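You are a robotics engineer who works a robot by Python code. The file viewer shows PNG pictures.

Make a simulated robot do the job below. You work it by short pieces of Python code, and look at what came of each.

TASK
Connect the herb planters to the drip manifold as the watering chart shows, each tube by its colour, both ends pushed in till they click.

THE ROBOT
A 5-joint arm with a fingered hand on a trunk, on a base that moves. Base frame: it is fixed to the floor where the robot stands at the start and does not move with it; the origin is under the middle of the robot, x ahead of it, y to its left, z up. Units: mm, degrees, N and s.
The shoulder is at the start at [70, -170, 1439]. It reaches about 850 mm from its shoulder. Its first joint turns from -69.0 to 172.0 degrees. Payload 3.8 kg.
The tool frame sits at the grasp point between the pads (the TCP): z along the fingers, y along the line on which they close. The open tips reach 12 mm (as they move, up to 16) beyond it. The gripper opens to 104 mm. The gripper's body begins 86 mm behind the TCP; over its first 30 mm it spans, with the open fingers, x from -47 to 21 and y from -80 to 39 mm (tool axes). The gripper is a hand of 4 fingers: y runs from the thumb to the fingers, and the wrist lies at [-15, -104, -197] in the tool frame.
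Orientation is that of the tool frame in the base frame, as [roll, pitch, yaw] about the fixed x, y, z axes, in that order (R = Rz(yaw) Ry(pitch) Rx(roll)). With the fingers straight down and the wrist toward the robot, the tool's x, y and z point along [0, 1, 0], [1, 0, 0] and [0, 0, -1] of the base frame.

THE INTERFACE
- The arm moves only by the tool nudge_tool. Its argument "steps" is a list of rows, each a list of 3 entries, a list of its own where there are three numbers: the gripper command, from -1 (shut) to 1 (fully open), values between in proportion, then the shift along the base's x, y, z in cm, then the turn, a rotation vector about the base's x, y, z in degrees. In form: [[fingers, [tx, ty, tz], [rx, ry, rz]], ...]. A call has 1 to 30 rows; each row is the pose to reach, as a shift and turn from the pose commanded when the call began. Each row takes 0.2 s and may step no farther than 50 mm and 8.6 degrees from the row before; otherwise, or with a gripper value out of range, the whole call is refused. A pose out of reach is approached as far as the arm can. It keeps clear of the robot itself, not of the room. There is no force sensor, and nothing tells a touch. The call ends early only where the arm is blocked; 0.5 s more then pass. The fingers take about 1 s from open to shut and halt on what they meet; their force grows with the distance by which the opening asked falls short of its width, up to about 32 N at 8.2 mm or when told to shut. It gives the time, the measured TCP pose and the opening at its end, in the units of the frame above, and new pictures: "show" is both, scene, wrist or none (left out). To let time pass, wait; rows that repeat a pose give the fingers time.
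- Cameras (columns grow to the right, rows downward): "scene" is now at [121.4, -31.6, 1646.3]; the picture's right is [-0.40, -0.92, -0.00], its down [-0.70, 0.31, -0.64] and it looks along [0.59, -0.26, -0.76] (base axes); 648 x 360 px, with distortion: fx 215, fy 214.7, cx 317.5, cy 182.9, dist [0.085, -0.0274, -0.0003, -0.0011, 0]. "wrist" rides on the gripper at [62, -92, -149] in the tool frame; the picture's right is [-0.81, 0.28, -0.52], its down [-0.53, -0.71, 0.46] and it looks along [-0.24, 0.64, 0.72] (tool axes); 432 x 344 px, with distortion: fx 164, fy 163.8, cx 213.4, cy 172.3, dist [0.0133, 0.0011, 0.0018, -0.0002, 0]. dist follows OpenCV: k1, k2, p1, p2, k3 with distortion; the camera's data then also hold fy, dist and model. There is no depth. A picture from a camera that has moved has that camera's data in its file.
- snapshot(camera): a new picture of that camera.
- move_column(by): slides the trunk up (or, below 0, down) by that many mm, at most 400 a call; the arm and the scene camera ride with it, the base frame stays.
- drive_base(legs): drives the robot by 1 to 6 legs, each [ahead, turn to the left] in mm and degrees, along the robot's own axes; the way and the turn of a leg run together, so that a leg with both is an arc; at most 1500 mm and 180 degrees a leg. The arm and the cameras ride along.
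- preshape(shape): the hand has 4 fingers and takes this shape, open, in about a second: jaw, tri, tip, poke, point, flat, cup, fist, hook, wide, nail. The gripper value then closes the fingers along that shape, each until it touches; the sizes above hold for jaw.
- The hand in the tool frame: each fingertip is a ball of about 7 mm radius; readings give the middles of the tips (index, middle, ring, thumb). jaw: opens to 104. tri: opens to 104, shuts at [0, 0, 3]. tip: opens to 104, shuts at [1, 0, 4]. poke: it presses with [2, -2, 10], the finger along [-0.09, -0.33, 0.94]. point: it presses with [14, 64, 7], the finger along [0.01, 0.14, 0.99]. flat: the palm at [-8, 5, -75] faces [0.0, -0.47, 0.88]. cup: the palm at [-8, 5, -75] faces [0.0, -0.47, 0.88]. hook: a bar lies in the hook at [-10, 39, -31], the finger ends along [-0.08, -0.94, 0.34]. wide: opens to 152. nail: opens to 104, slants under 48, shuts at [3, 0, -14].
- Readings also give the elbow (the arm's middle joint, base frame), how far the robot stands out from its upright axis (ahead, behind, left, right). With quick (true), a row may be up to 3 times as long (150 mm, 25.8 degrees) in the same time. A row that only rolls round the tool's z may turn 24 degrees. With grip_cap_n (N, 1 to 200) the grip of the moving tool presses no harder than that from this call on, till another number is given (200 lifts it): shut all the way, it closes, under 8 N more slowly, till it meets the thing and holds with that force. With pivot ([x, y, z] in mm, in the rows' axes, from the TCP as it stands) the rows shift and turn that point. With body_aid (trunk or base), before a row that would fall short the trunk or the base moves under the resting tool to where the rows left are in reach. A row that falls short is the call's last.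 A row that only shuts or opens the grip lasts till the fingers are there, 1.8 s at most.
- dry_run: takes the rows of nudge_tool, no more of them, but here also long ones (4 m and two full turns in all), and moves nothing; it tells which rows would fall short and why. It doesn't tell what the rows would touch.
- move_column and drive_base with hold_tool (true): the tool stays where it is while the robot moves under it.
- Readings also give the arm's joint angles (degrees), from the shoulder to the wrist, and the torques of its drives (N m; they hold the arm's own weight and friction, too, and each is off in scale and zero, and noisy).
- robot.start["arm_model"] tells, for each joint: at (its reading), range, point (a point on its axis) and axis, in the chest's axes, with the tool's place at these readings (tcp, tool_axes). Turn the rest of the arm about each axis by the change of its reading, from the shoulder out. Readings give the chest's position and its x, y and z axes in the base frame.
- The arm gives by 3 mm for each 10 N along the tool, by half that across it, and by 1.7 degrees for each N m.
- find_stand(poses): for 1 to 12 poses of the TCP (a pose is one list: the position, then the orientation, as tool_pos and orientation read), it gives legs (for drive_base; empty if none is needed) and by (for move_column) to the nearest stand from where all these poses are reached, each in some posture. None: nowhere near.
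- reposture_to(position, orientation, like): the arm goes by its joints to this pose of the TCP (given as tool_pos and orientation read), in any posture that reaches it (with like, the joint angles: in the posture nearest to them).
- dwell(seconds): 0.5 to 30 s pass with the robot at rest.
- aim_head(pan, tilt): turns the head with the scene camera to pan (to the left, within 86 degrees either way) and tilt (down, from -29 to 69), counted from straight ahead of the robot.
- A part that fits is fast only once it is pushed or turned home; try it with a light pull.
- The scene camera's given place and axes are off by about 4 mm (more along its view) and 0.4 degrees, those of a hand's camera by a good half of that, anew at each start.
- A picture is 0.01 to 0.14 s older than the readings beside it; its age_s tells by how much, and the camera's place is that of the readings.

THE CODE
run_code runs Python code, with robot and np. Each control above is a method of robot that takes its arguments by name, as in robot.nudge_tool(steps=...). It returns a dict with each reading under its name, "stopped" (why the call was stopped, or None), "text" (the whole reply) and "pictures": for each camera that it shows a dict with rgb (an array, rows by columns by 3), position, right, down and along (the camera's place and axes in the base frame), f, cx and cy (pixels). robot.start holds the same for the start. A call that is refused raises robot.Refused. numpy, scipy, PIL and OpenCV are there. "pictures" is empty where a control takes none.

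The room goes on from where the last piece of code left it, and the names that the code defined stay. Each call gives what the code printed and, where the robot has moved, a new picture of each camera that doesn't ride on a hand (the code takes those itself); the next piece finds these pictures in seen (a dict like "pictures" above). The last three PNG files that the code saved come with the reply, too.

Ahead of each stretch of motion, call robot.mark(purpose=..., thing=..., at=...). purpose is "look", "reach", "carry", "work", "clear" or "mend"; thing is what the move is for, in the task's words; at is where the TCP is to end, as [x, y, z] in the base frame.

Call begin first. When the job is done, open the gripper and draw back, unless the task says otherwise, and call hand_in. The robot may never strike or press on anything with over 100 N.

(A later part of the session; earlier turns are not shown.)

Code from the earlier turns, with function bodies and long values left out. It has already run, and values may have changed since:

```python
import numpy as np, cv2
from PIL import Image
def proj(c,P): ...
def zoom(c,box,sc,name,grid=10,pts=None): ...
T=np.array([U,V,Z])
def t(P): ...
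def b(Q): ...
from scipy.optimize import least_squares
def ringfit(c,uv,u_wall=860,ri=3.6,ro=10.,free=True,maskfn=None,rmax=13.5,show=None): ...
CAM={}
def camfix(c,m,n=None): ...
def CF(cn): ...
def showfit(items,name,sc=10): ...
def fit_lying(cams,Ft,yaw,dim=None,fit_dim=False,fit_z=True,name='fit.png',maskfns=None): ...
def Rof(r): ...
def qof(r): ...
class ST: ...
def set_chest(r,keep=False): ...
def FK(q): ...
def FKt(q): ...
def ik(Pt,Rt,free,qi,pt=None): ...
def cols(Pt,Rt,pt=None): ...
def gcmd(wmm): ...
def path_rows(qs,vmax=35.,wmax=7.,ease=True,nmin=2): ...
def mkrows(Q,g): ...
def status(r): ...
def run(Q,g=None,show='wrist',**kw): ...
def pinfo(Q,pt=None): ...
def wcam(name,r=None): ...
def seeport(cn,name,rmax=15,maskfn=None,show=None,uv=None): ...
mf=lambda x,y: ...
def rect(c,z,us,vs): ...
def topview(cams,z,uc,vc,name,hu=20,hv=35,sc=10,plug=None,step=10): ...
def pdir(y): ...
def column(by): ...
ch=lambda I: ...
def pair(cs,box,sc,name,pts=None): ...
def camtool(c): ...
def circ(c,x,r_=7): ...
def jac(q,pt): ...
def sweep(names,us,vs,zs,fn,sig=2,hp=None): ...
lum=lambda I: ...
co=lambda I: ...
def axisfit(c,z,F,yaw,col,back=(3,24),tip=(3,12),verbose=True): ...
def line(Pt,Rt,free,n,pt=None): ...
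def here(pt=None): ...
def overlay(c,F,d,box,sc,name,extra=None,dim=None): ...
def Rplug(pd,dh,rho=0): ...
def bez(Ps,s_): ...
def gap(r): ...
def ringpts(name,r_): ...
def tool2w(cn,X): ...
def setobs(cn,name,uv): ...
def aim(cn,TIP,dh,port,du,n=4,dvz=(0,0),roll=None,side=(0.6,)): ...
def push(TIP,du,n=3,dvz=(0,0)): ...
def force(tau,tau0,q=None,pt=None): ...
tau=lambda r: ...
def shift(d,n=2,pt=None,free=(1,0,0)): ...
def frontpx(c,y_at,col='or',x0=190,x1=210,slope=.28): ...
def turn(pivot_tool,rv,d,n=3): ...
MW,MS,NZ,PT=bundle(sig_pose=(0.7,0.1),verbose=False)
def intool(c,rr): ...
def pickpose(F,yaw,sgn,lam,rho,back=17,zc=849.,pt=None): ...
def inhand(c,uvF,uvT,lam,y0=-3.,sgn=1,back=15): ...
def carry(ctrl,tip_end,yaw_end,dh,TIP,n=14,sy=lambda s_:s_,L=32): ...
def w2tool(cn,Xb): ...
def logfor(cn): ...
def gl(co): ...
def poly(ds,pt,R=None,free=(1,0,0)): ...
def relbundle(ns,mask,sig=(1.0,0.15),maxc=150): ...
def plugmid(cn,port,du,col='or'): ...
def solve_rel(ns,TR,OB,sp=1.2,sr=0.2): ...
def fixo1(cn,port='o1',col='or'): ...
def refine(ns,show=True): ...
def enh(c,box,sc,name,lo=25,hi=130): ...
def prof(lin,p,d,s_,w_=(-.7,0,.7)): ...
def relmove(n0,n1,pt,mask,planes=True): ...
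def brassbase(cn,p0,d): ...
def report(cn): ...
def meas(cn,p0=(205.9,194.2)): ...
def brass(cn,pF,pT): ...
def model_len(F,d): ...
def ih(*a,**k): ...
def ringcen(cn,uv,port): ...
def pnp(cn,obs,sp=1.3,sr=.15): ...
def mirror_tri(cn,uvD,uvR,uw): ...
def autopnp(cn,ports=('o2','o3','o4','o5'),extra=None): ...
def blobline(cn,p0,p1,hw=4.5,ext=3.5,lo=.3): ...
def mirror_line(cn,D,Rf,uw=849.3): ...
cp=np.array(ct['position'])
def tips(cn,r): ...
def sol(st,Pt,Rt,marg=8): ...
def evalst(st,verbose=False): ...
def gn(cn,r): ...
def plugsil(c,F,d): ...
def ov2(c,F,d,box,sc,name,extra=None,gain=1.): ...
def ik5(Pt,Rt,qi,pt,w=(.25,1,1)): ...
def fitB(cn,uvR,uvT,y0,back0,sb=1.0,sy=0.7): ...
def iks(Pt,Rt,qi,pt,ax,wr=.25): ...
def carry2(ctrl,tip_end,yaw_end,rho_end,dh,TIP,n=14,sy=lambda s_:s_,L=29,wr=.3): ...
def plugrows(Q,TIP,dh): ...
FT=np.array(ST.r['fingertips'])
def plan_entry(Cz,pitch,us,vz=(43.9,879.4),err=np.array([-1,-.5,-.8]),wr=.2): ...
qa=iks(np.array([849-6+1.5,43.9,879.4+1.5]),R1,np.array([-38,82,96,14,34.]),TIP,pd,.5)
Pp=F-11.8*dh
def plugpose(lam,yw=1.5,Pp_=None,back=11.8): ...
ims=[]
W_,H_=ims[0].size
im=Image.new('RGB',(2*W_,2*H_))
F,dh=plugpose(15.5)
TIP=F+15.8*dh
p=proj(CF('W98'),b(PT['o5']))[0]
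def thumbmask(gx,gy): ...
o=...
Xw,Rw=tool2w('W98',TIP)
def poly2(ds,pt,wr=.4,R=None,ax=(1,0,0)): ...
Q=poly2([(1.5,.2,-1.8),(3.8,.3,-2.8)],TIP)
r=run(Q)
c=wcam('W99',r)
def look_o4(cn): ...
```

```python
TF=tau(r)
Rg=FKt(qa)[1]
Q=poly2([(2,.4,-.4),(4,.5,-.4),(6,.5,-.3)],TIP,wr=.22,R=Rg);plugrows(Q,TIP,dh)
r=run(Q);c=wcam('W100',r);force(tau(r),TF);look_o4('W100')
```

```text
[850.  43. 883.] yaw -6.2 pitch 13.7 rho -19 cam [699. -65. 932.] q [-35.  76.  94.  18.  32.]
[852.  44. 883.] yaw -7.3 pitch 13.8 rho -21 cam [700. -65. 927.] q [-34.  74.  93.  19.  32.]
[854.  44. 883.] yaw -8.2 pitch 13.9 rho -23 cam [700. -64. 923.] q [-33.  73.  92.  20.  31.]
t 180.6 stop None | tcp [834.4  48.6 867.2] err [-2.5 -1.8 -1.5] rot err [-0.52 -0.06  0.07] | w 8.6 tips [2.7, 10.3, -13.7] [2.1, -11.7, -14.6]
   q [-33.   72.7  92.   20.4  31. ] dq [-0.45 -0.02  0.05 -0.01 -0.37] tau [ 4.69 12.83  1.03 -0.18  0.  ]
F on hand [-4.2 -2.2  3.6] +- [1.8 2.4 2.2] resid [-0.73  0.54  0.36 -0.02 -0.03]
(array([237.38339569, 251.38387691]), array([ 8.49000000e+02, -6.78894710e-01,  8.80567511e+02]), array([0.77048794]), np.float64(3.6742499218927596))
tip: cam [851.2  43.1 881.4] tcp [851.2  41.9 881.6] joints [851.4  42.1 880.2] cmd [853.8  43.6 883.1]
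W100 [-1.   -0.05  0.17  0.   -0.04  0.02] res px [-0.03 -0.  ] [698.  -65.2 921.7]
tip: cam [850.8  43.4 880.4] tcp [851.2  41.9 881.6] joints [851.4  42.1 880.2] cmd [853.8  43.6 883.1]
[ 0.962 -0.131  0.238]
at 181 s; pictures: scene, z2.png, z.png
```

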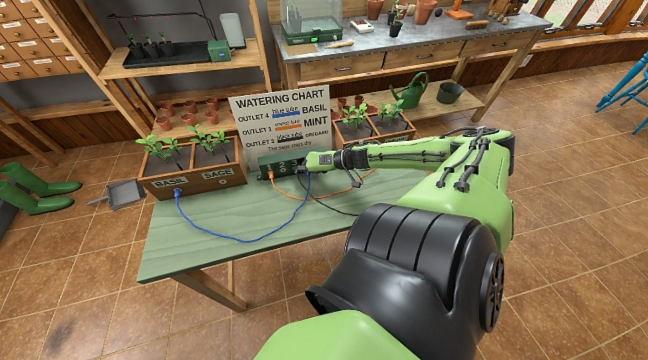

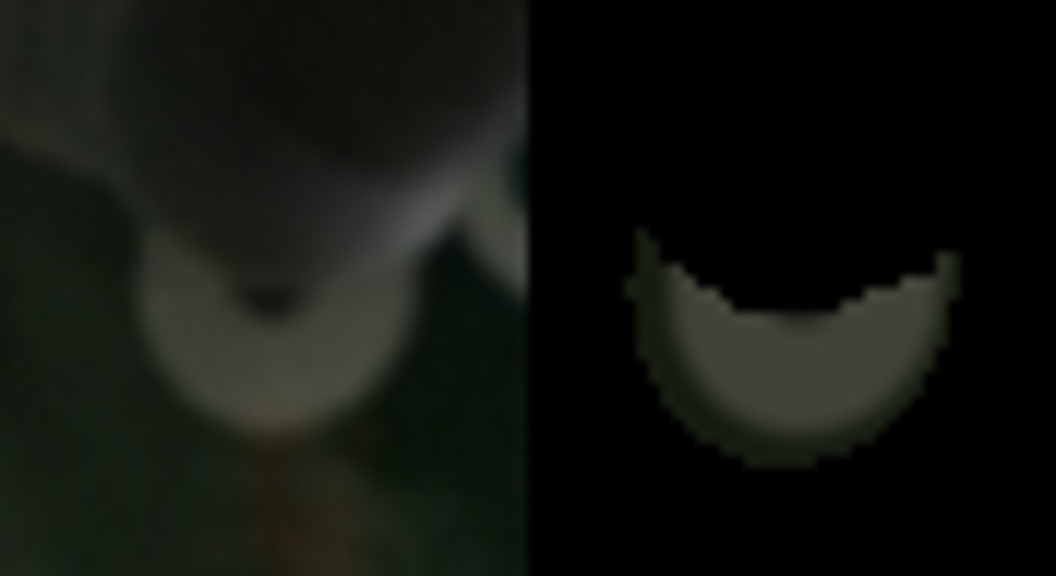

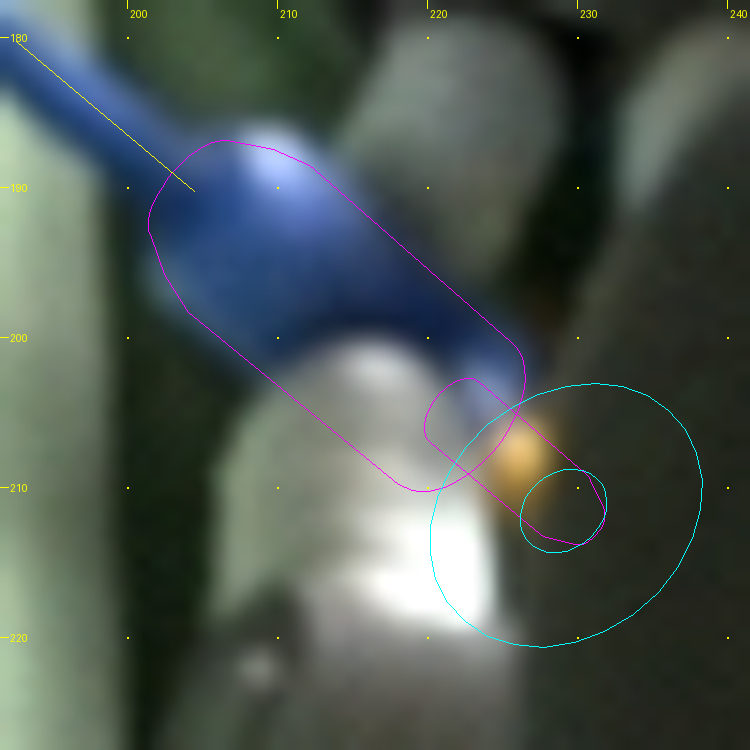

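```python
def ikp(Pt,qi,pd=(1,0,0),lean=28,rho=-15,wl=.15,wr=.15,yw=1.5,pt=None):
    """pinch point at Pt, closing line square to pd; lean and roll are cheap"""
    pt=Pp if pt is None else pt;pd=np.array(pd,float)
    def f(q):
        P,R=FKt(q);la=np.degrees(np.arctan2(R[:,2]@pd,-(R[:,0]@pd)))
        return np.r_[(P+R@pt-Pt)*30,np.degrees(np.arcsin(R[:,1]@pd))-yw,(la-lean)*wl,(-np.degrees(np.arcsin(R[2,1]))-rho)*wr]
    so=least_squares(f,qi,xtol=1e-10);return so.x
def pinf(Q,pd=(1,0,0)):
    pd=np.array(pd,float)
    for q in Q:
        P,R=FKt(q);print((P+R@Pp).round(1),'skew',round(np.degrees(np.arcsin(R[:,1]@pd)),1),'lean',round(np.degrees(np.arctan2(R[:,2]@pd,-(R[:,0]@pd))),1),'rho',round(-np.degrees(np.arcsin(R[2,1])),1),'mid',(P+R@FT[1]).round(0),'ring',(P+R@FT[2]).round(0),'cam',(P+R@cp).round(0),'q',q.round(1))
pinf([ST.q]);X0=here(Pp)[0]
for wl,wr in((.15,.15),(.3,.08),(.08,.3)):
    q=ST.q;Q=[]
    for du in (-.7,3,6,9,12):
        q=ikp(X0+[du,-2.8,5.6],q,lean=28,rho=-18,wl=wl,wr=wr);Q.append(q)
    print(wl,wr);pinf(Q)
```

```text
[827.3  47.4 876.4] skew 3.5 lean 31.5 rho -22.9 mid [814.  28. 918.] ring [823.  21. 932.] cam [700. -64. 923.] q [-32.5  72.7  92.   20.4  31.4]
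0.15 0.15
[826.6  44.6 882. ] skew 1.5 lean 29.9 rho -18.0 mid [815.  28. 925.] ring [824.  23. 940.] cam [705. -68. 940.] q [-35.5  78.6  93.6  18.7  33.1]
[830.3  44.6 882. ] skew 1.5 lean 31.4 rho -18.2 mid [818.  28. 925.] ring [826.  23. 940.] cam [706. -67. 937.] q [-34.6  77.5  93.5  18.1  31.6]
[833.3  44.6 882. ] skew 1.6 lean 32.6 rho -18.4 mid [820.  28. 925.] ring [828.  23. 939.] cam [708. -66. 934.] q [-33.9  76.5  93.3  17.7  30.3]
[836.3  44.6 882. ] skew 1.6 lean 33.8 rho -18.7 mid [822.  28. 924.] ring [830.  22. 939.] cam [709. -66. 931.] q [-33.2  75.5  93.   17.5  29.1]
[839.3  44.6 882. ] skew 1.6 lean 35.0 rho -19.1 mid [824.  28. 924.] ring [831.  22. 939.] cam [710. -65. 928.] q [-32.4  74.5  92.7  17.3  27.9]
0.3 0.08
[826.6  44.6 882. ] skew 1.6 lean 29.8 rho -18.3 mid [815.  28. 925.] ring [824.  23. 940.] cam [705. -68. 940.] q [-35.3  78.4  93.4  19.   33.2]
[830.3  44.6 882. ] skew 1.7 lean 31.2 rho -19.8 mid [818.  27. 925.] ring [826.  21. 939.] cam [706. -69. 934.] q [-34.   76.3  92.5  19.8  31.7]
[833.3  44.6 882. ] skew 1.8 lean 32.3 rho -21.3 mid [820.  26. 924.] ring [828.  20. 938.] cam [708. -69. 929.] q [-32.7  74.5  91.5  20.9  30.5]
[836.3  44.6 882. ] skew 1.8 lean 33.3 rho -22.9 mid [822.  25. 923.] ring [830.  18. 937.] cam [709. -69. 924.] q [-31.5  72.8  90.5  22.   29.5]
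[839.3  44.6 882. ] skew 1.9 lean 34.2 rho -24.4 mid [824.  24. 923.] ring [832.  17. 937.] cam [711. -69. 919.] q [-30.3  71.1  89.3  23.3  28.6]
0.08 0.3
[826.6  44.6 882. ] skew 1.5 lean 29.9 rho -18.0 mid [815.  28. 925.] ring [824.  23. 940.] cam [705. -68. 940.] q [-35.5  78.6  93.6  18.7  33.1]
[830.3  44.6 882. ] skew 1.5 lean 31.4 rho -18.0 mid [818.  29. 925.] ring [826.  23. 940.] cam [706. -67. 937.] q [-34.7  77.6  93.6  17.9  31.6]
[833.3  44.6 882. ] skew 1.5 lean 32.7 rho -18.0 mid [820.  29. 925.] ring [828.  23. 940.] cam [708. -66. 934.] q [-34.1  76.8  93.5  17.3  30.3]
[836.3  44.6 882. ] skew 1.5 lean 33.9 rho -18.1 mid [822.  29. 925.] ring [829.  23. 939.] cam [709. -65. 932.] q [-33.4  75.9  93.4  16.8  29. ]
[839.3  44.6 882. ] skew 1.5 lean 35.2 rho -18.1 mid [824.  29. 924.] ring [831.  23. 939.] cam [710. -64. 929.] q [-32.8  75.1  93.3  16.3  27.7]
at 181 s; pictures: none, as the robot has not moved
```

```python
q=ST.q;Q=[]
for s_,rho in((.33,-22),(.67,-21),(1,-20)):
    q=ikp(X0+np.array([-.4,-2.6,5.6])*s_,q,lean=30,rho=rho,wl=.08,wr=.3,yw=3.5-2*s_);Q.append(q)
pinf(Q)
r=run(Q);c=wcam('W101',r);force(tau(r),TF)
def look2(cn,lams):
    NZ.pop(cn,None);p=proj(CF(cn),b(PT['o5']))[0]
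    o=ringfit(CF(cn),p,u_wall=849.,rmax=13.2,free=False,ri=3.6,ro=10.9,maskfn=thumbmask)
    pnp(cn,{'o5':o[0]});r=ST.r
    print('pinch cam',t(tool2w(cn,Pp)[0]).round(1),'tcp',(t(r['tool_pos'])+T@Rof(r)@Pp).round(1),'joints',(lambda P,R:(P+R@Pp).round(1))(*FKt(qof(r))),'cmd',here(Pp)[0].round(1))
    ims=[]
    for lam in lams:
        F_,d_=plugpose(lam);Xw,Rw=tool2w(cn,F_)
        print(lam,'tip',t(Xw+15.8*Rw@d_).round(1),(T@Rw@d_).round(2))
        ov2(CF(cn),Xw,Rw@d_,(195,180,239,224),11,'z.png',extra=[ringpts('o4',r_) for r_ in (3.5,11)],gain=2.2);ims.append(Image.open('z.png').copy())
    W_,H_=ims[0].size;im=Image.new('RGB',(len(ims)*W_,H_))
    for i,x in enumerate(ims): im.paste(x,(i*W_,0))
    im.save('z.png')
look2('W101',(16,23,30))
```

```text
[827.1  46.5 878.3] skew 2.8 lean 31.1 rho -22.0 mid [815.  28. 920.] ring [823.  21. 934.] cam [702. -66. 927.] q [-33.2  74.   92.1  20.5  31.7]
[827.   45.6 880.2] skew 2.2 lean 30.6 rho -21.0 mid [815.  27. 923.] ring [824.  21. 937.] cam [703. -68. 931.] q [-33.8  75.4  92.3  20.6  32.1]
[826.9  44.8 882. ] skew 1.5 lean 30.1 rho -20.0 mid [815.  27. 925.] ring [824.  21. 939.] cam [705. -70. 936.] q [-34.5  76.9  92.5  20.7  32.6]
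t 181.7 stop None | tcp [833.2  48.9 871.4] err [-3.1  1.1 -2.7] rot err [-0.09  0.01 -0.19] | w 7.5 tips [2.7, 10.3, -13.7] [2.8, -12.0, -15.2]
   q [-34.7  76.4  92.7  20.2  32.1] dq [-0.21 -0.49  0.23 -0.51 -0.54] tau [ 5.82 14.12  0.24  0.03 -0.03]
F on hand [ 0.2  4.6 -5.4] +- [1.8 2.5 2.3] resid [-0.28  0.68  0.15 -0.01  0.03]
W101 [-1.37  0.04  0.12  0.   -0.05  0.02] res px [-0.05  0.  ] [702.7 -68.6 932.4]
pinch cam [824.6  45.5 878.2] tcp [823.7  45.9 879.4] joints [824.7  44.  878.6] cmd [826.9  44.8 882. ]
16 tip [851.3  43.2 884.4] [ 0.97 -0.08  0.23]
23 tip [851.9  44.3 881.3] [ 0.99 -0.04  0.11]
30 tip [852.2  45.4 878.1] [ 1. -0. -0.]
at 182 s; pictures: scene, z.png
```

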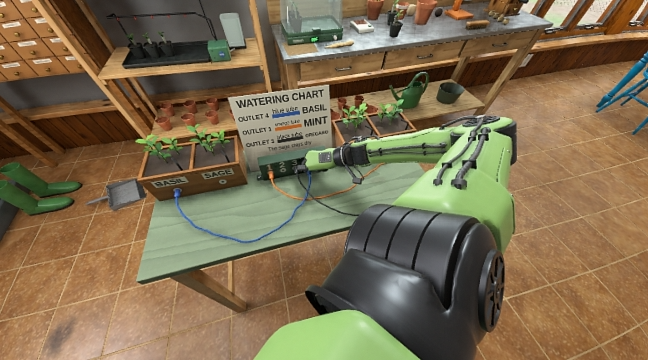

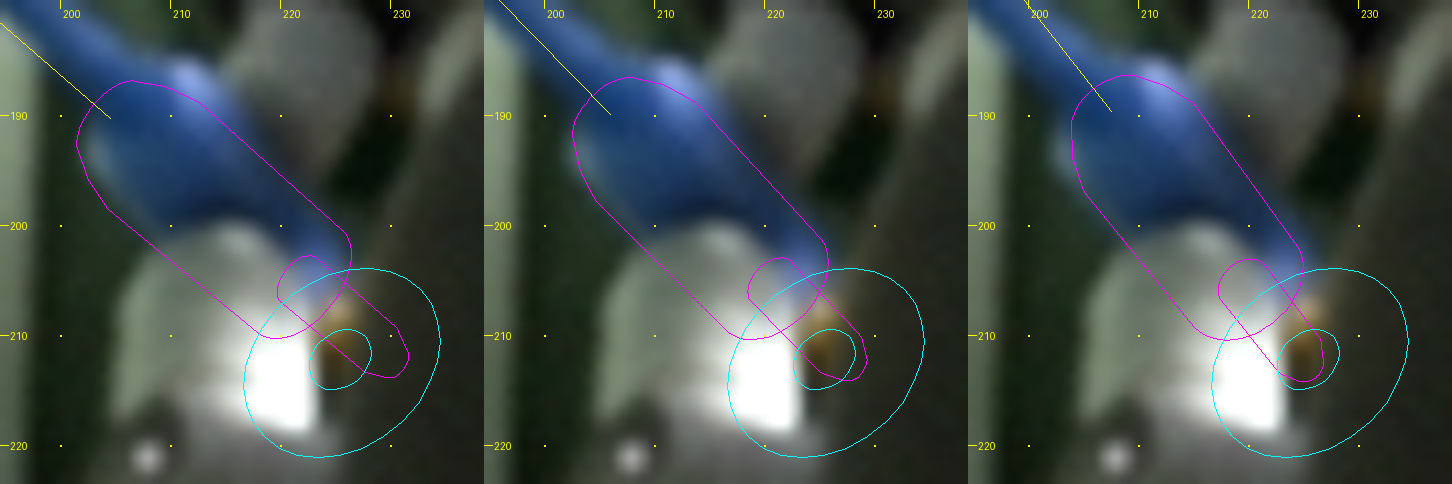

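```python
enh(CAM['W101'],(195,180,240,225),16,'z3.png',lo=5,hi=110)
X0=here(Pp)[0];q=ST.q;Q=[];TF=tau(r)
for du in (2,4.5,7,9.5):
    q=ikp(X0+[du,-.6,.8],q,lean=32,rho=-19,wl=.08,wr=.3,yw=1.5);Q.append(q)
pinf(Q)
r=run(Q,grip_cap_n=18);c=wcam('W102',r);force(tau(r),TF,pt=Pp);look2('W102',(27,33))
```

```text
[828.9  44.2 882.8] skew 1.5 lean 30.4 rho -19.0 mid [817.  27. 926.] ring [826.  22. 940.] cam [707. -69. 938.] q [-34.7  77.6  92.8  19.7  32.6]
[831.4  44.2 882.8] skew 1.5 lean 31.4 rho -19.0 mid [819.  27. 926.] ring [827.  22. 940.] cam [708. -68. 936.] q [-34.2  77.   92.8  19.2  31.6]
[833.9  44.2 882.8] skew 1.5 lean 32.4 rho -19.0 mid [820.  27. 925.] ring [829.  22. 940.] cam [709. -68. 934.] q [-33.7  76.3  92.8  18.7  30.6]
[836.4  44.2 882.8] skew 1.5 lean 33.5 rho -19.0 mid [822.  28. 925.] ring [830.  22. 940.] cam [710. -67. 932.] q [-33.2  75.7  92.7  18.2  29.5]
t 182.8 stop None | tcp [839.1  47.6 872. ] err [-7.2  0.7 -3.3] rot err [-0.06 -0.57  0.05] | w 6.6 tips [5.1, 10.8, -13.1] [3.8, -13.1, -14.4]
   q [-33.4  74.6  93.5  17.4  28.1] dq [-0.21 -1.08  0.79 -0.79 -1.43] tau [11.3  16.71 -1.63 -1.57 -0.23]
F on hand [-17.3  -8.1   4.7] +- [1.5 2.3 2.2] resid [ 0.37  0.44  0.03 -0.04  0.17]
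W102 [-1.31 -1.1   0.63  0.05 -0.05  0.02] res px [-0.04 -0.04] [701.4 -65.2 926.1]
pinch cam [828.4  46.2 878.1] tcp [829.1  44.9 879.4] joints [830.8  46.2 877.8] cmd [836.4  44.2 882.8]
27 tip [855.8  45.2 881.2] [ 0.99 -0.03  0.11]
33 tip [856.   46.2 878.5] [ 1.   -0.    0.02]
at 183 s; pictures: scene, z3.png, z.png
```

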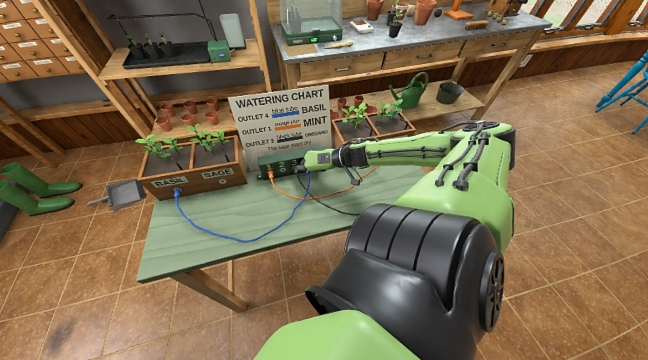

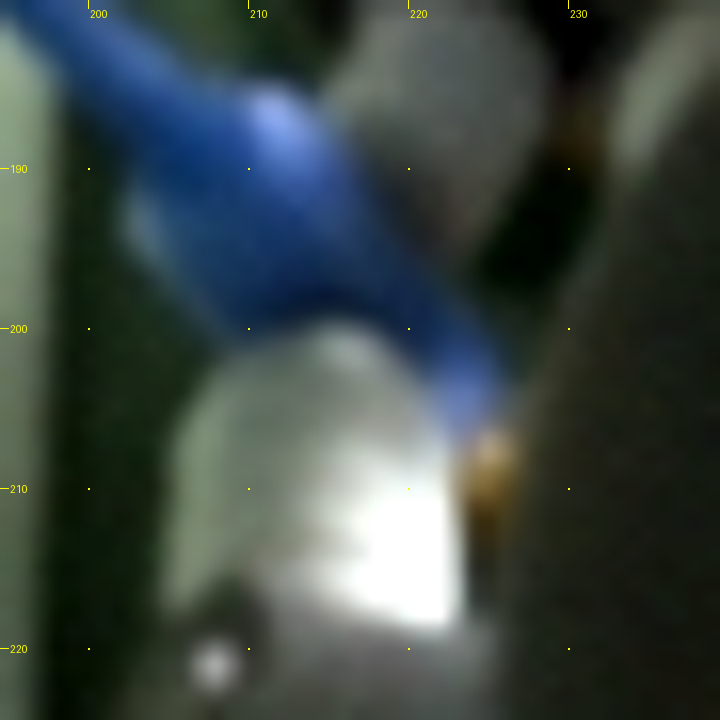

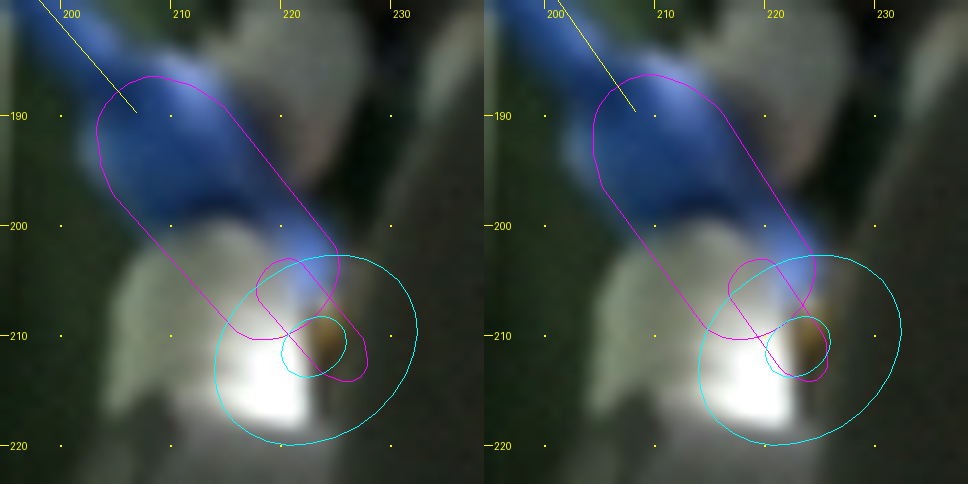

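```python
ims=[]
for cn in ('W100','W101','W102'):
    enh(CAM[cn],(200,180,240,225),12,'z.png',lo=5,hi=100);ims.append(Image.open('z.png').copy())
W_,H_=ims[0].size;im=Image.new('RGB',(len(ims)*W_,H_))
for i,x in enumerate(ims): im.paste(x,(i*W_,0))
im.save('z.png')
zoom(CAM['W102'],(130,100,330,320),4,'z2.png',grid=20)
print(r['text'])
```

```text
time_s: 182.8
tool_pos: [799.1, -260.5, 872.0]
orientation: [157.6, 31.5, 145.2]
width: 6.6
shape: nail
fingertips: [[5.1, 10.8, -13.1], [-9.2, -2.6, -58.0], [-24.9, -5.0, -67.1], [3.8, -13.1, -14.4]]
joint angles: [-33.4, 74.6, 0.0, 93.5, 0.0, 17.4, 28.1]
joint torques: [11.3, 16.71, -0.13, -1.63, -0.03, -1.57, -0.23]
elbow: [420.4, -420.9, 1158.3]
joints allow a turn about the tool's z of: [0.0, 0.0]
trunk travel left (down, up): [-704.0, 236.0]
robot x, y, heading: [243.1, 51.0, 15.6]
stands out: [468.0, 272.0, 309.0, 576.0]
chest position: [241.0, 47.4, 1251.0]
chest axes: [[0.9629, 0.2699, 0.0023], [-0.2699, 0.9629, -0.001], [-0.0025, 0.0003, 1.0]]
head pan, tilt: [-52.1, 51.9]
at 183 s; pictures: z.png, z2.png
```

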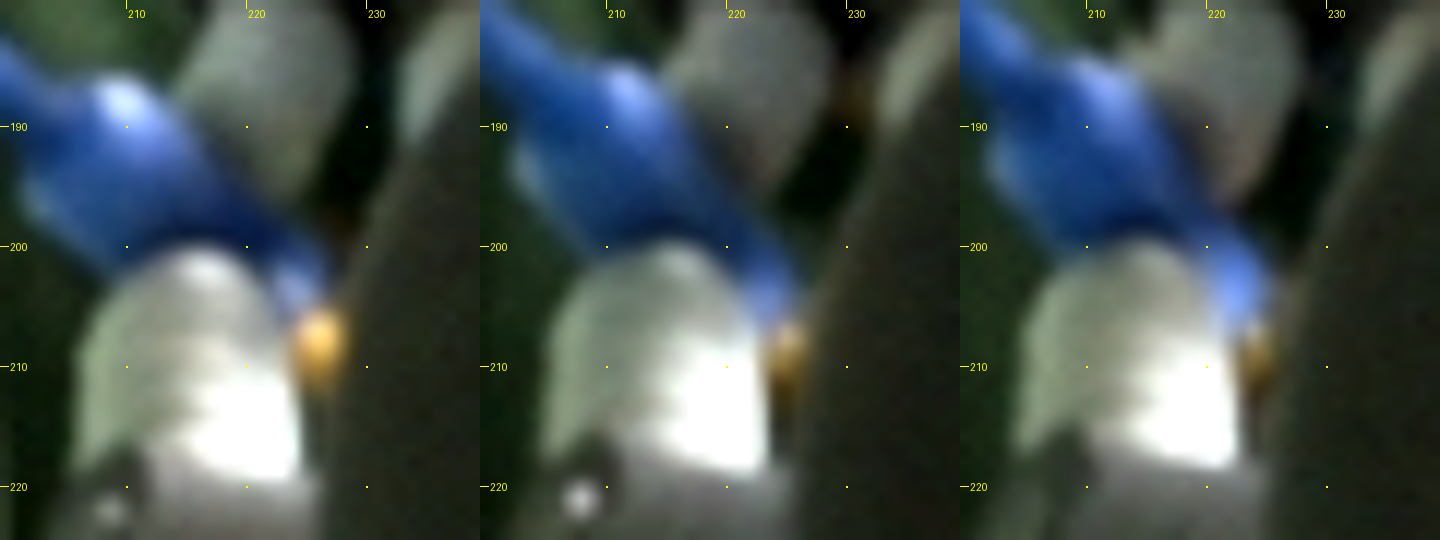

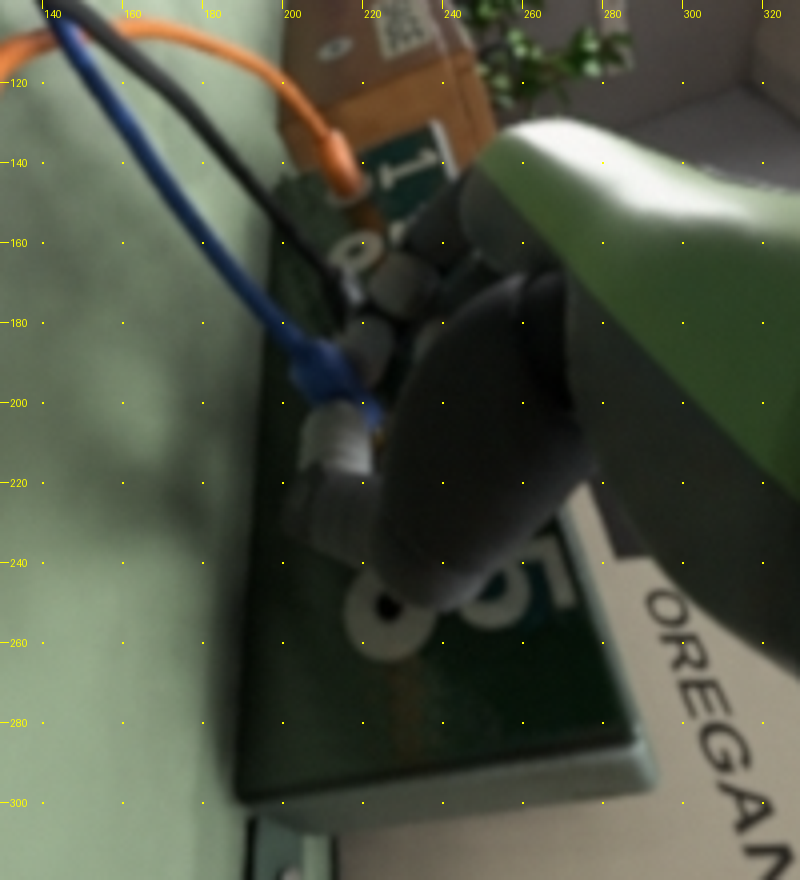

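```python
robot.mark(purpose='mend',thing='blue tube right plug in outlet 4',at=b([836,46,873]).round().tolist())
X0=here(Pp)[0];q=ST.q;Q=[]
for d in ((-2.5,-.8,.2),(-5.3,-1.6,.3)):
    q=ikp(X0+d,q,lean=32,rho=-19,wl=.08,wr=.3,yw=1.);Q.append(q)
pinf(Q)
r=run(Q);c=wcam('W103',r);force(tau(r),TF,pt=Pp);look2('W103',(27,31))
```

```text
[833.9  43.4 883. ] skew 1.0 lean 32.5 rho -19.0 mid [820.  27. 926.] ring [829.  21. 940.] cam [709. -69. 934.] q [-33.8  76.4  92.4  19.3  30.3]
[831.1  42.6 883.1] skew 1.0 lean 31.1 rho -19.0 mid [819.  26. 926.] ring [827.  20. 940.] cam [709. -71. 937.] q [-34.4  77.3  92.3  20.2  31.7]
t 183.6 stop None | tcp [836.1  46.7 872.5] err [-4.6  1.2 -2.8] rot err [-0.24 -0.57 -0.05] | w 6.5 tips [5.1, 10.8, -13.1] [3.2, -11.6, -14.6]
   q [-34.6  76.4  93.   19.1  30.2] dq [-0.17 -0.92  0.7  -1.11 -1.49] tau [ 6.620e+00  1.441e+01 -1.280e+00 -6.200e-01  1.000e-02]
F on hand [-2.4  1.8  0.3] +- [1.4 2.2 2.1] resid [ 0.61 -0.04 -0.11 -0.03  0.14]
W103 [-0.34 -0.59  0.31  0.03 -0.01  0.  ] res px [-0.01 -0.02] [702.6 -69.2 932. ]
pinch cam [825.7  44.4 879.2] tcp [826.4  43.9 880.3] joints [827.5  43.3 878.3] cmd [831.1  42.6 883.1]
27 tip [853.2  44.  881.5] [ 1.   -0.01  0.08]
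31 tip [853.2  44.6 879.7] [1.   0.01 0.01]
at 184 s; pictures: scene, z.png
```

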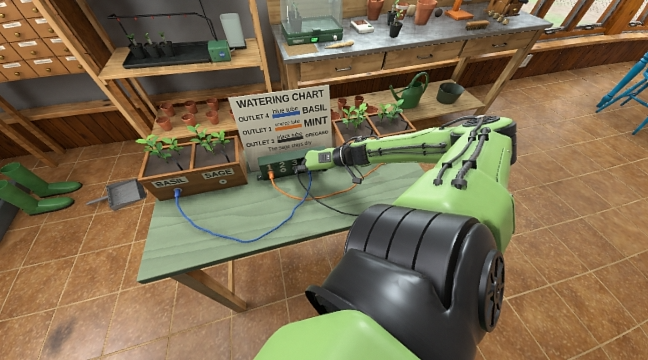

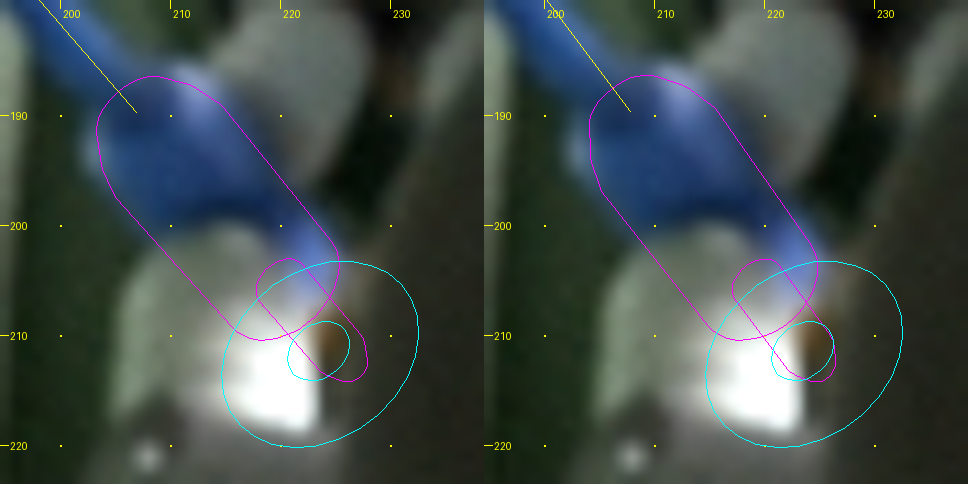

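```python
cn='W103';NZ.pop(cn,None)
o5=ringfit(CF(cn),proj(CF(cn),b(PT['o5']))[0],u_wall=849.,rmax=13.2,free=False,ri=3.6,ro=10.9,maskfn=thumbmask)
p2=proj(CF(cn),b(PT['o2']))[0];print(p2)
o2=ringfit(CF(cn),p2,u_wall=849.,rmax=13.2,free=False,ri=3.6,ro=10.9,maskfn=lambda gx,gy:(gy<165)&(gx+gy<386),show='z3.png');print(o2,o5)
pnp(cn,{'o5':o5[0],'o2':o2[0]})
print('pinch',t(tool2w(cn,Pp)[0]).round(1))
ims=[]
c2=dict(CF(cn));c2['rgb']=(255*np.clip((c2['rgb'].astype(float)-5)/110,0,1)**.8).astype('uint8')
for ins in (0,3,6):
    ov2(c2,b(PT['o4']+[ins-15.8,0,0]),T.T@np.array([1.,0,0]),(198,180,234,222),13,'z.png',extra=[ringpts('o4',r_) for r_ in (3.5,11)],gain=1.);ims.append(Image.open('z.png').copy())
W_,H_=ims[0].size;im=Image.new('RGB',(len(ims)*W_,H_))
for i,x in enumerate(ims): im.paste(x,(i*W_,0))
im.save('z.png')
zoom(c2,(210,195,236,222),30,'z2.png',grid=5)
```

```text
[219.26248395 163.67223341]
(array([219.23301589, 163.35759212]), array([849.        , 132.90861627, 879.39363347]), array([0.88844083]), np.float64(4.0712524196473225)) (array([226.74772997, 250.89141337]), array([849.        ,  -1.11546389, 879.7730055 ]), array([0.89256415]), np.float64(4.556121502187453))
W103 [-0.25 -0.06  1.75 -0.04  0.04  0.04] res px [-0.08 -0.1   0.12  0.17] [703.9 -68.4 931.5]
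pinch [827.1  45.  878.8]
at 184 s; pictures: z3.png, z.png, z2.png
```

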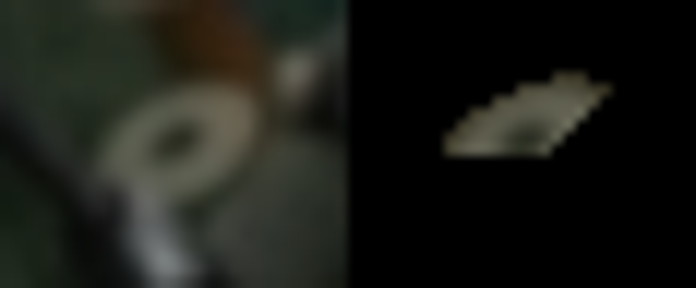

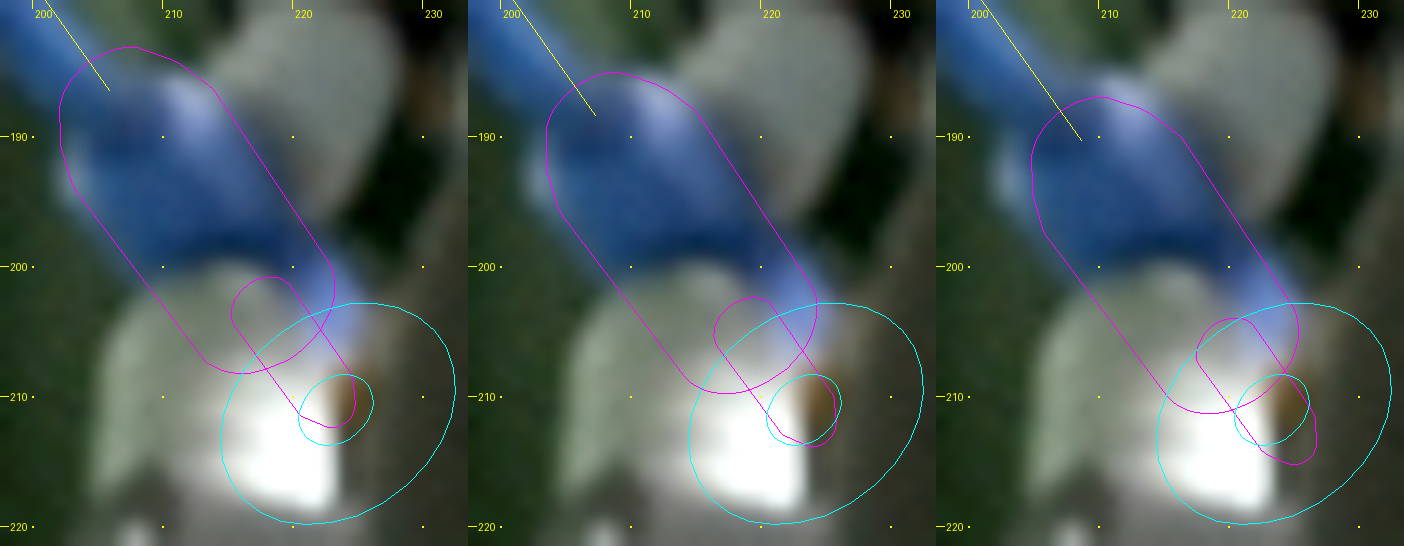

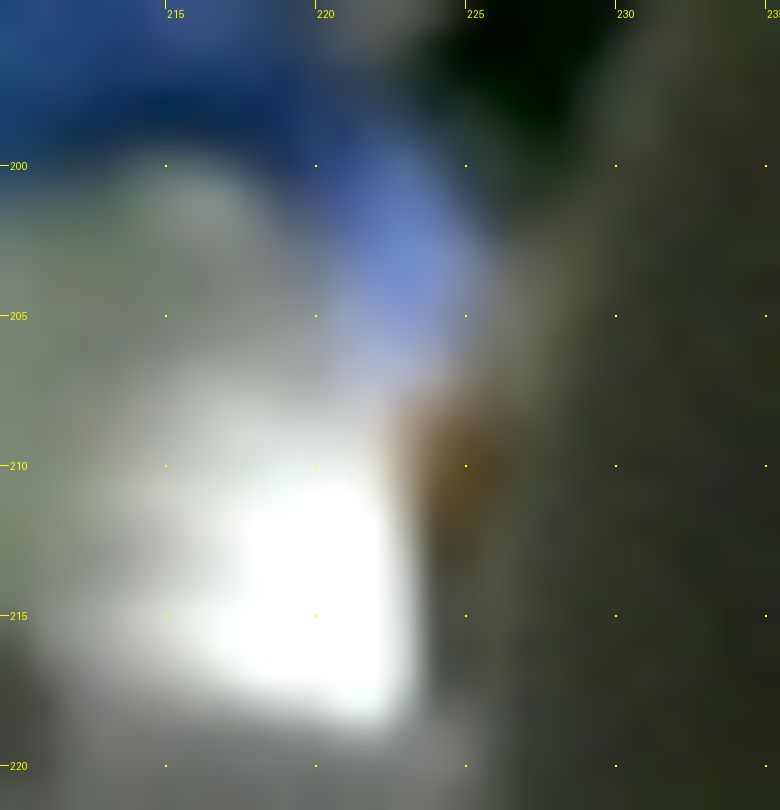

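```python
X0=here(Pp)[0];q=ST.q;Q=[]
for d in ((-3.5,.3,0),(-7,.6,-.3),(-7.2,.8,-2.2)):
    q=ikp(X0+d,q,lean=29,rho=-17,wl=.08,wr=.3,yw=1.5);Q.append(q)
pinf(Q)
r=run(Q);c=wcam('W104',r);force(tau(r),TF,pt=Pp);look2('W104',(22,26,30))
c2=dict(CF('W104'));c2['rgb']=(255*np.clip((c2['rgb'].astype(float)-5)/110,0,1)**.8).astype('uint8')
zoom(c2,(196,180,238,224),20,'z2.png',grid=5)
```

```text
[827.6  42.9 883.1] skew 1.5 lean 29.4 rho -17.0 mid [816.  27. 927.] ring [826.  22. 941.] cam [707. -69. 944.] q [-36.1  79.9  93.6  18.4  34. ]
[824.1  43.2 882.8] skew 1.5 lean 28.1 rho -17.0 mid [814.  28. 927.] ring [823.  23. 941.] cam [706. -70. 946.] q [-36.7  80.7  93.7  19.1  35.2]
[823.9  43.4 880.9] skew 1.5 lean 28.9 rho -17.0 mid [813.  28. 925.] ring [822.  23. 939.] cam [704. -69. 943.] q [-36.5  79.9  93.9  18.4  34.1]
t 184.6 stop None | tcp [831.4  44.6 869.4] err [-1.8 -1.5 -3.2] rot err [-0.59  0.59 -0.19] | w 6.6 tips [2.7, 11.3, -12.7] [3.2, -11.6, -14.6]
   q [-37.   80.4  94.4  17.7  34.8] dq [-0.55  0.54  0.46 -0.73  0.68] tau [ 4.92 12.69  1.4   0.42  0.1 ]
F on hand [ 1.6 -3.3  4.2] +- [1.4 2.3 2.3] resid [ 0.39 -0.33 -0.12 -0.    0.03]
W104 [ 0.37  0.03 -0.05 -0.    0.01 -0.01] res px [0.01 0.  ] [702.5 -67.5 941.8]
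pinch cam [822.   43.8 877.4] tcp [822.2  42.  877.8] joints [821.9  43.1 879.5] cmd [823.9  43.4 880.9]
22 tip [849.4  42.8 880.3] [ 0.99 -0.04  0.1 ]
26 tip [849.6  43.3 878.4] [ 1.   -0.02  0.04]
30 tip [849.6  43.9 876.6] [ 1.    0.   -0.03]
at 185 s; pictures: scene, z.png, z2.png
```

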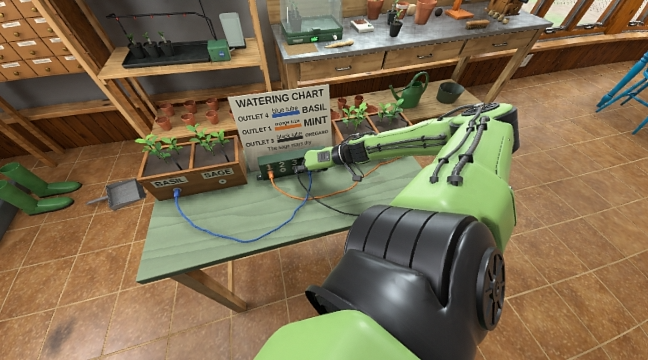

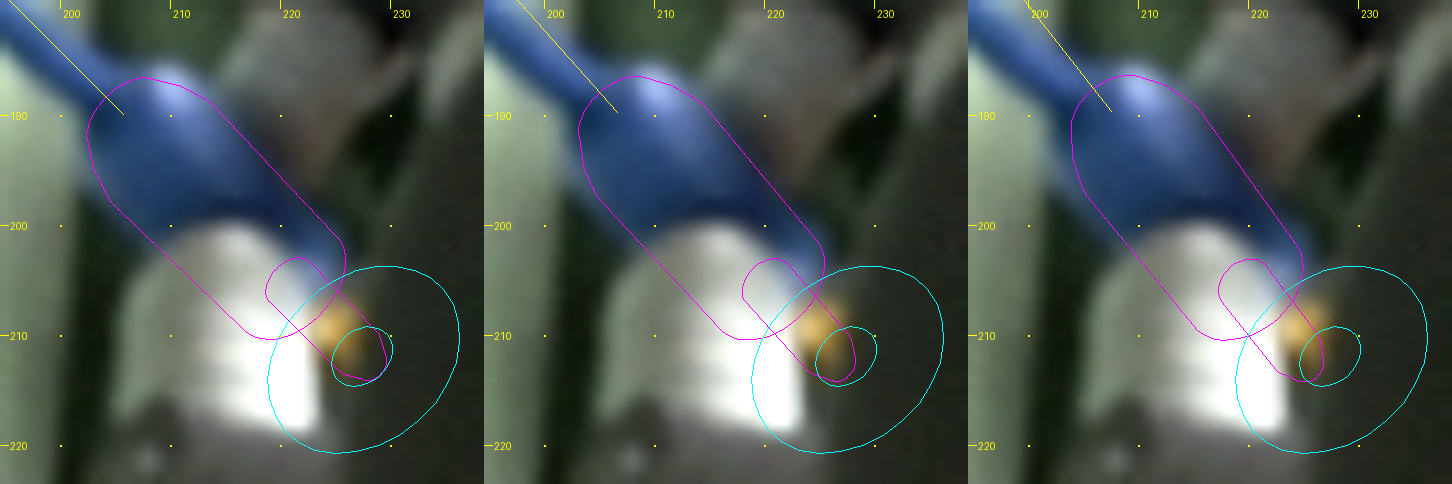

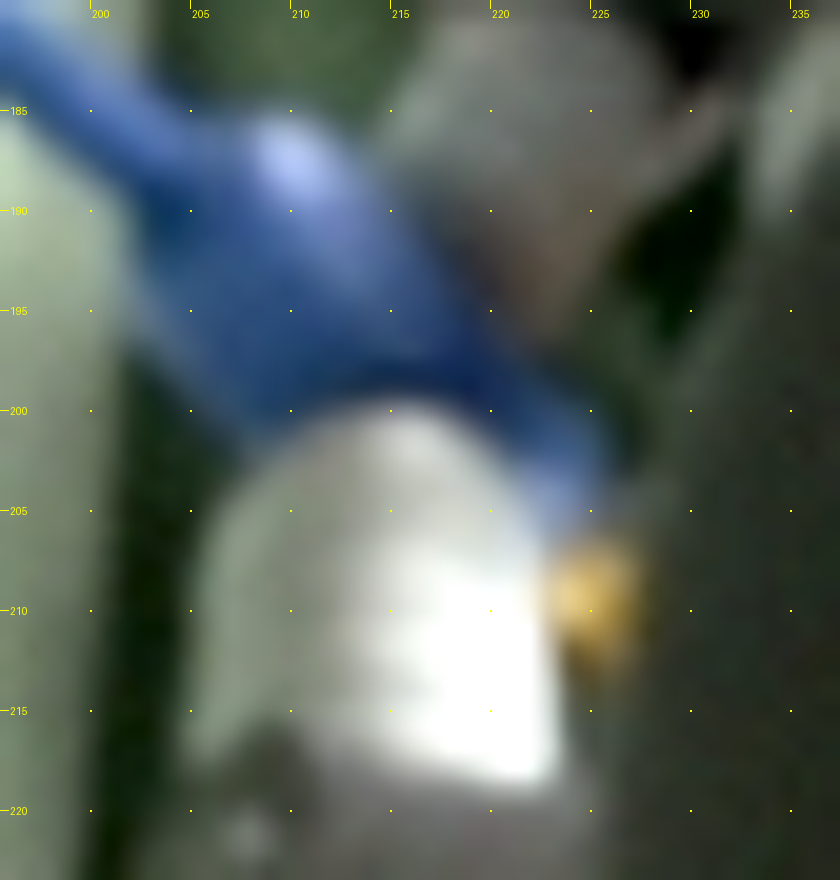

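```python
X0=here(Pp)[0];q=ST.q;Q=[]
for d in ((-.3,1.5,-1.8),):
    q=ikp(X0+d,q,lean=29,rho=-17,wl=.08,wr=.3,yw=1.5);Q.append(q)
pinf(Q)
r=run(Q);c=wcam('W105',r);look2('W105',(18,22,26))
def boost(c):
    c2=dict(c);c2['rgb']=(255*np.clip((c2['rgb'].astype(float)-5)/110,0,1)**.8).astype('uint8');return c2
zoom(boost(CF('W105')),(196,180,238,224),20,'z2.png',grid=5)
p0=proj(CF('W105'),b(PT['o4']))[0];print(p0,[(proj(CF('W105'),b(PT['o4']+e))[0]-p0).round(2) for e in np.eye(3)])
```

```text
[823.6  44.9 879.1] skew 1.5 lean 30.0 rho -17.0 mid [812.  29. 923.] ring [821.  24. 937.] cam [702. -67. 939.] q [-36.1  78.8  94.5  17.3  32.7]
t 185.1 stop None | tcp [831.7  47.1 870.7] err [-1.4 -0.3 -0.3] rot err [-0.39  0.6   0.21] | w 6.7 tips [2.9, 10.2, -12.7] [3.2, -11.6, -14.6]
   q [-36.5  79.4  94.6  17.3  33.3] dq [-0.43  0.57  0.12 -0.03  0.65] tau [ 4.11 11.81  1.39  0.26  0.02]
W105 [-0.53 -1.01  0.55  0.05 -0.02  0.01] res px [-0.02 -0.03] [702.4 -66.4 938.9]
pinch cam [822.7  45.6 877.1] tcp [822.3  44.5 878.9] joints [822.2  44.4 878.7] cmd [823.6  44.9 879.1]
18 tip [849.8  44.  882.3] [ 0.98 -0.06  0.19]
22 tip [850.1  44.6 880.5] [ 0.99 -0.04  0.12]
26 tip [850.3  45.1 878.6] [ 1.   -0.02  0.05]
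[227.09514411 212.93413534] [array([0.36, 0.46]), array([-0.05, -0.74]), array([ 0.81, -0.24])]
at 185 s; pictures: scene, z.png, z2.png
```

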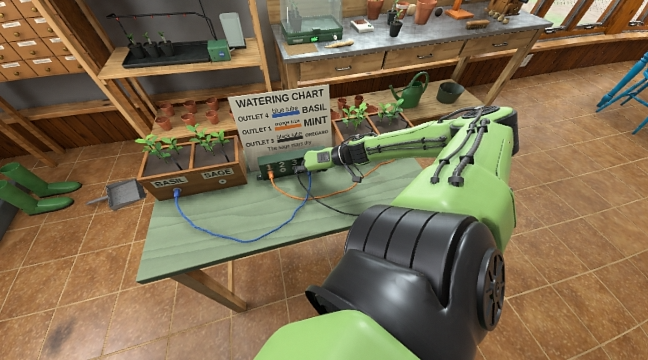

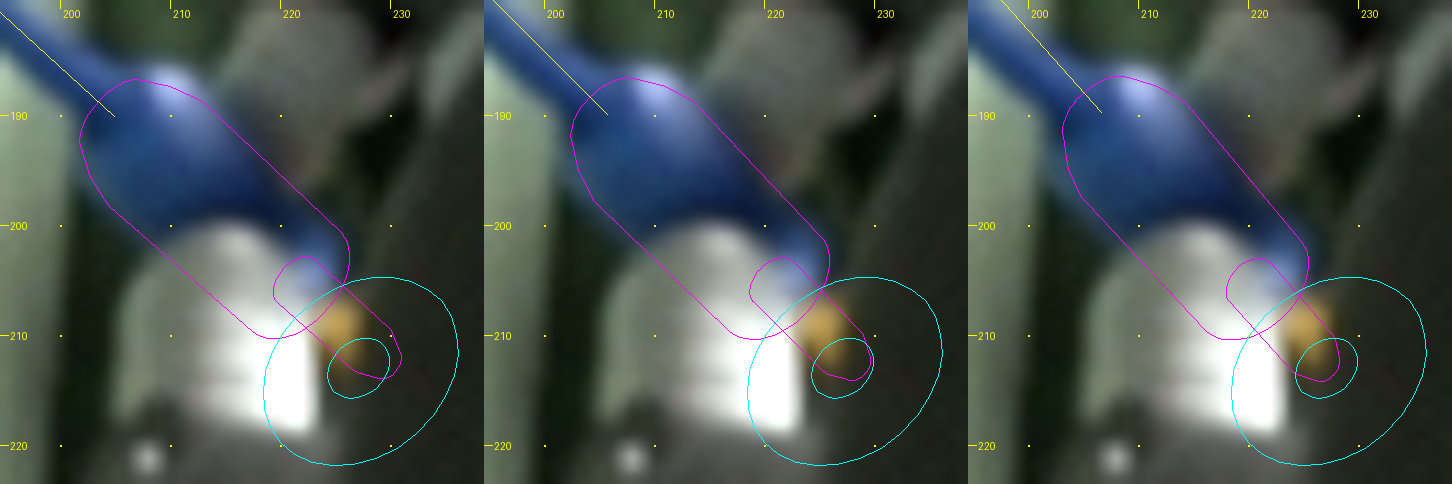

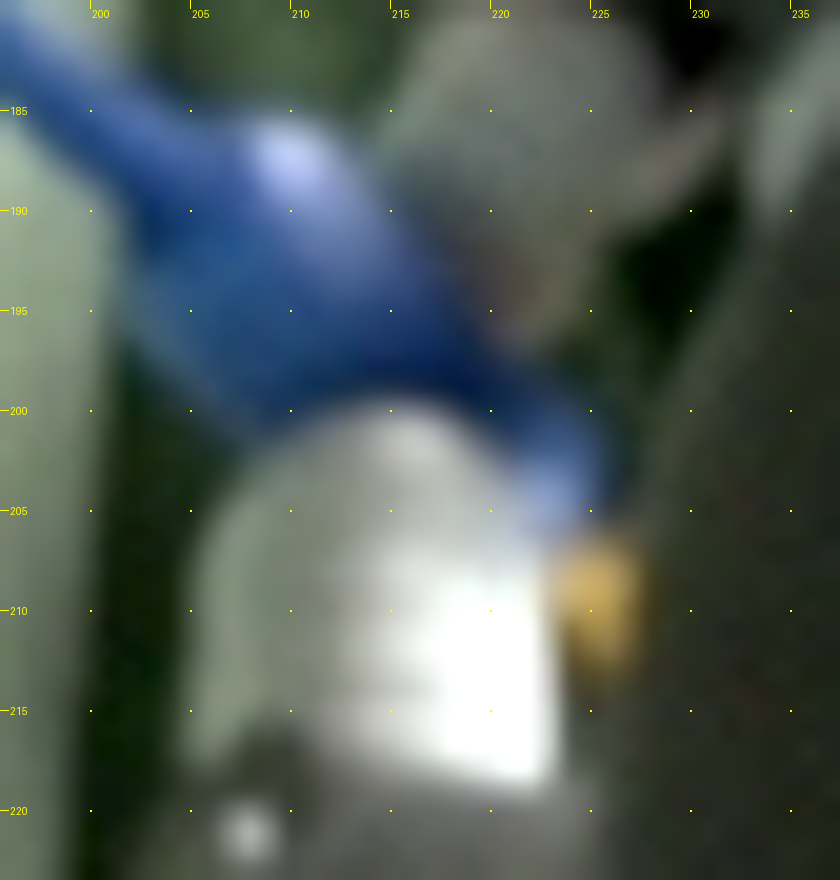

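```python
robot.mark(purpose='work',thing='blue tube right plug into outlet 4',at=b([836,46,870]).round().tolist())
X0=here(Pp)[0];q=ST.q;Q=[];TF=tau(r)
for d in ((-.2,-.2,-1.5),(2,-.2,-1.6),(4.5,-.2,-1.4)):
    q=ikp(X0+d,q,lean=29,rho=-17,wl=.08,wr=.3,yw=1.5);Q.append(q)
pinf(Q)
r=run(Q);c=wcam('W106',r);force(tau(r),TF,pt=Pp);look2('W106',(18,22,26))
zoom(boost(CF('W106')),(196,180,238,224),20,'z2.png',grid=5)
```

```text
[823.4  44.7 877.6] skew 1.5 lean 30.5 rho -17.0 mid [811.  29. 921.] ring [820.  24. 936.] cam [701. -67. 936.] q [-35.9  78.3  94.5  17.   31.9]
[825.6  44.7 877.5] skew 1.5 lean 31.5 rho -17.0 mid [813.  29. 921.] ring [821.  24. 936.] cam [702. -66. 934.] q [-35.5  77.6  94.5  16.5  30.9]
[828.1  44.7 877.7] skew 1.5 lean 32.4 rho -17.0 mid [815.  29. 921.] ring [823.  24. 936.] cam [703. -65. 933.] q [-34.9  77.   94.5  16.1  29.9]
t 186.2 stop None | tcp [836.   46.9 868.1] err [-1.9 -0.3 -1.9] rot err [-0.36  0.18 -0.09] | w 7.3 tips [3.2, 10.5, -13.0] [3.2, -11.6, -14.6]
   q [-35.3  77.1  95.   15.5  29.9] dq [-0.35  0.1   0.52 -0.6   0.  ] tau [ 4.91 12.7   0.55 -0.14 -0.03]
F on hand [-2.2  1.2 -1.2] +- [1.7 2.5 2.5] resid [-0.04  0.24  0.08 -0.01  0.04]
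W106 [-0.87  0.48 -0.14 -0.02 -0.03  0.02] res px [-0.03  0.02] [702.2 -63.1 930. ]
pinch cam [827.   46.8 873.7] tcp [826.2  44.4 875.9] joints [825.5  45.4 876.2] cmd [828.1  44.7 877.7]
18 tip [853.8  44.8 880.1] [ 0.97 -0.07  0.23]
22 tip [854.2  45.4 878.3] [ 0.98 -0.05  0.17]
26 tip [854.5  45.9 876.4] [ 0.99 -0.03  0.1 ]
at 186 s; pictures: scene, z.png, z2.png
```

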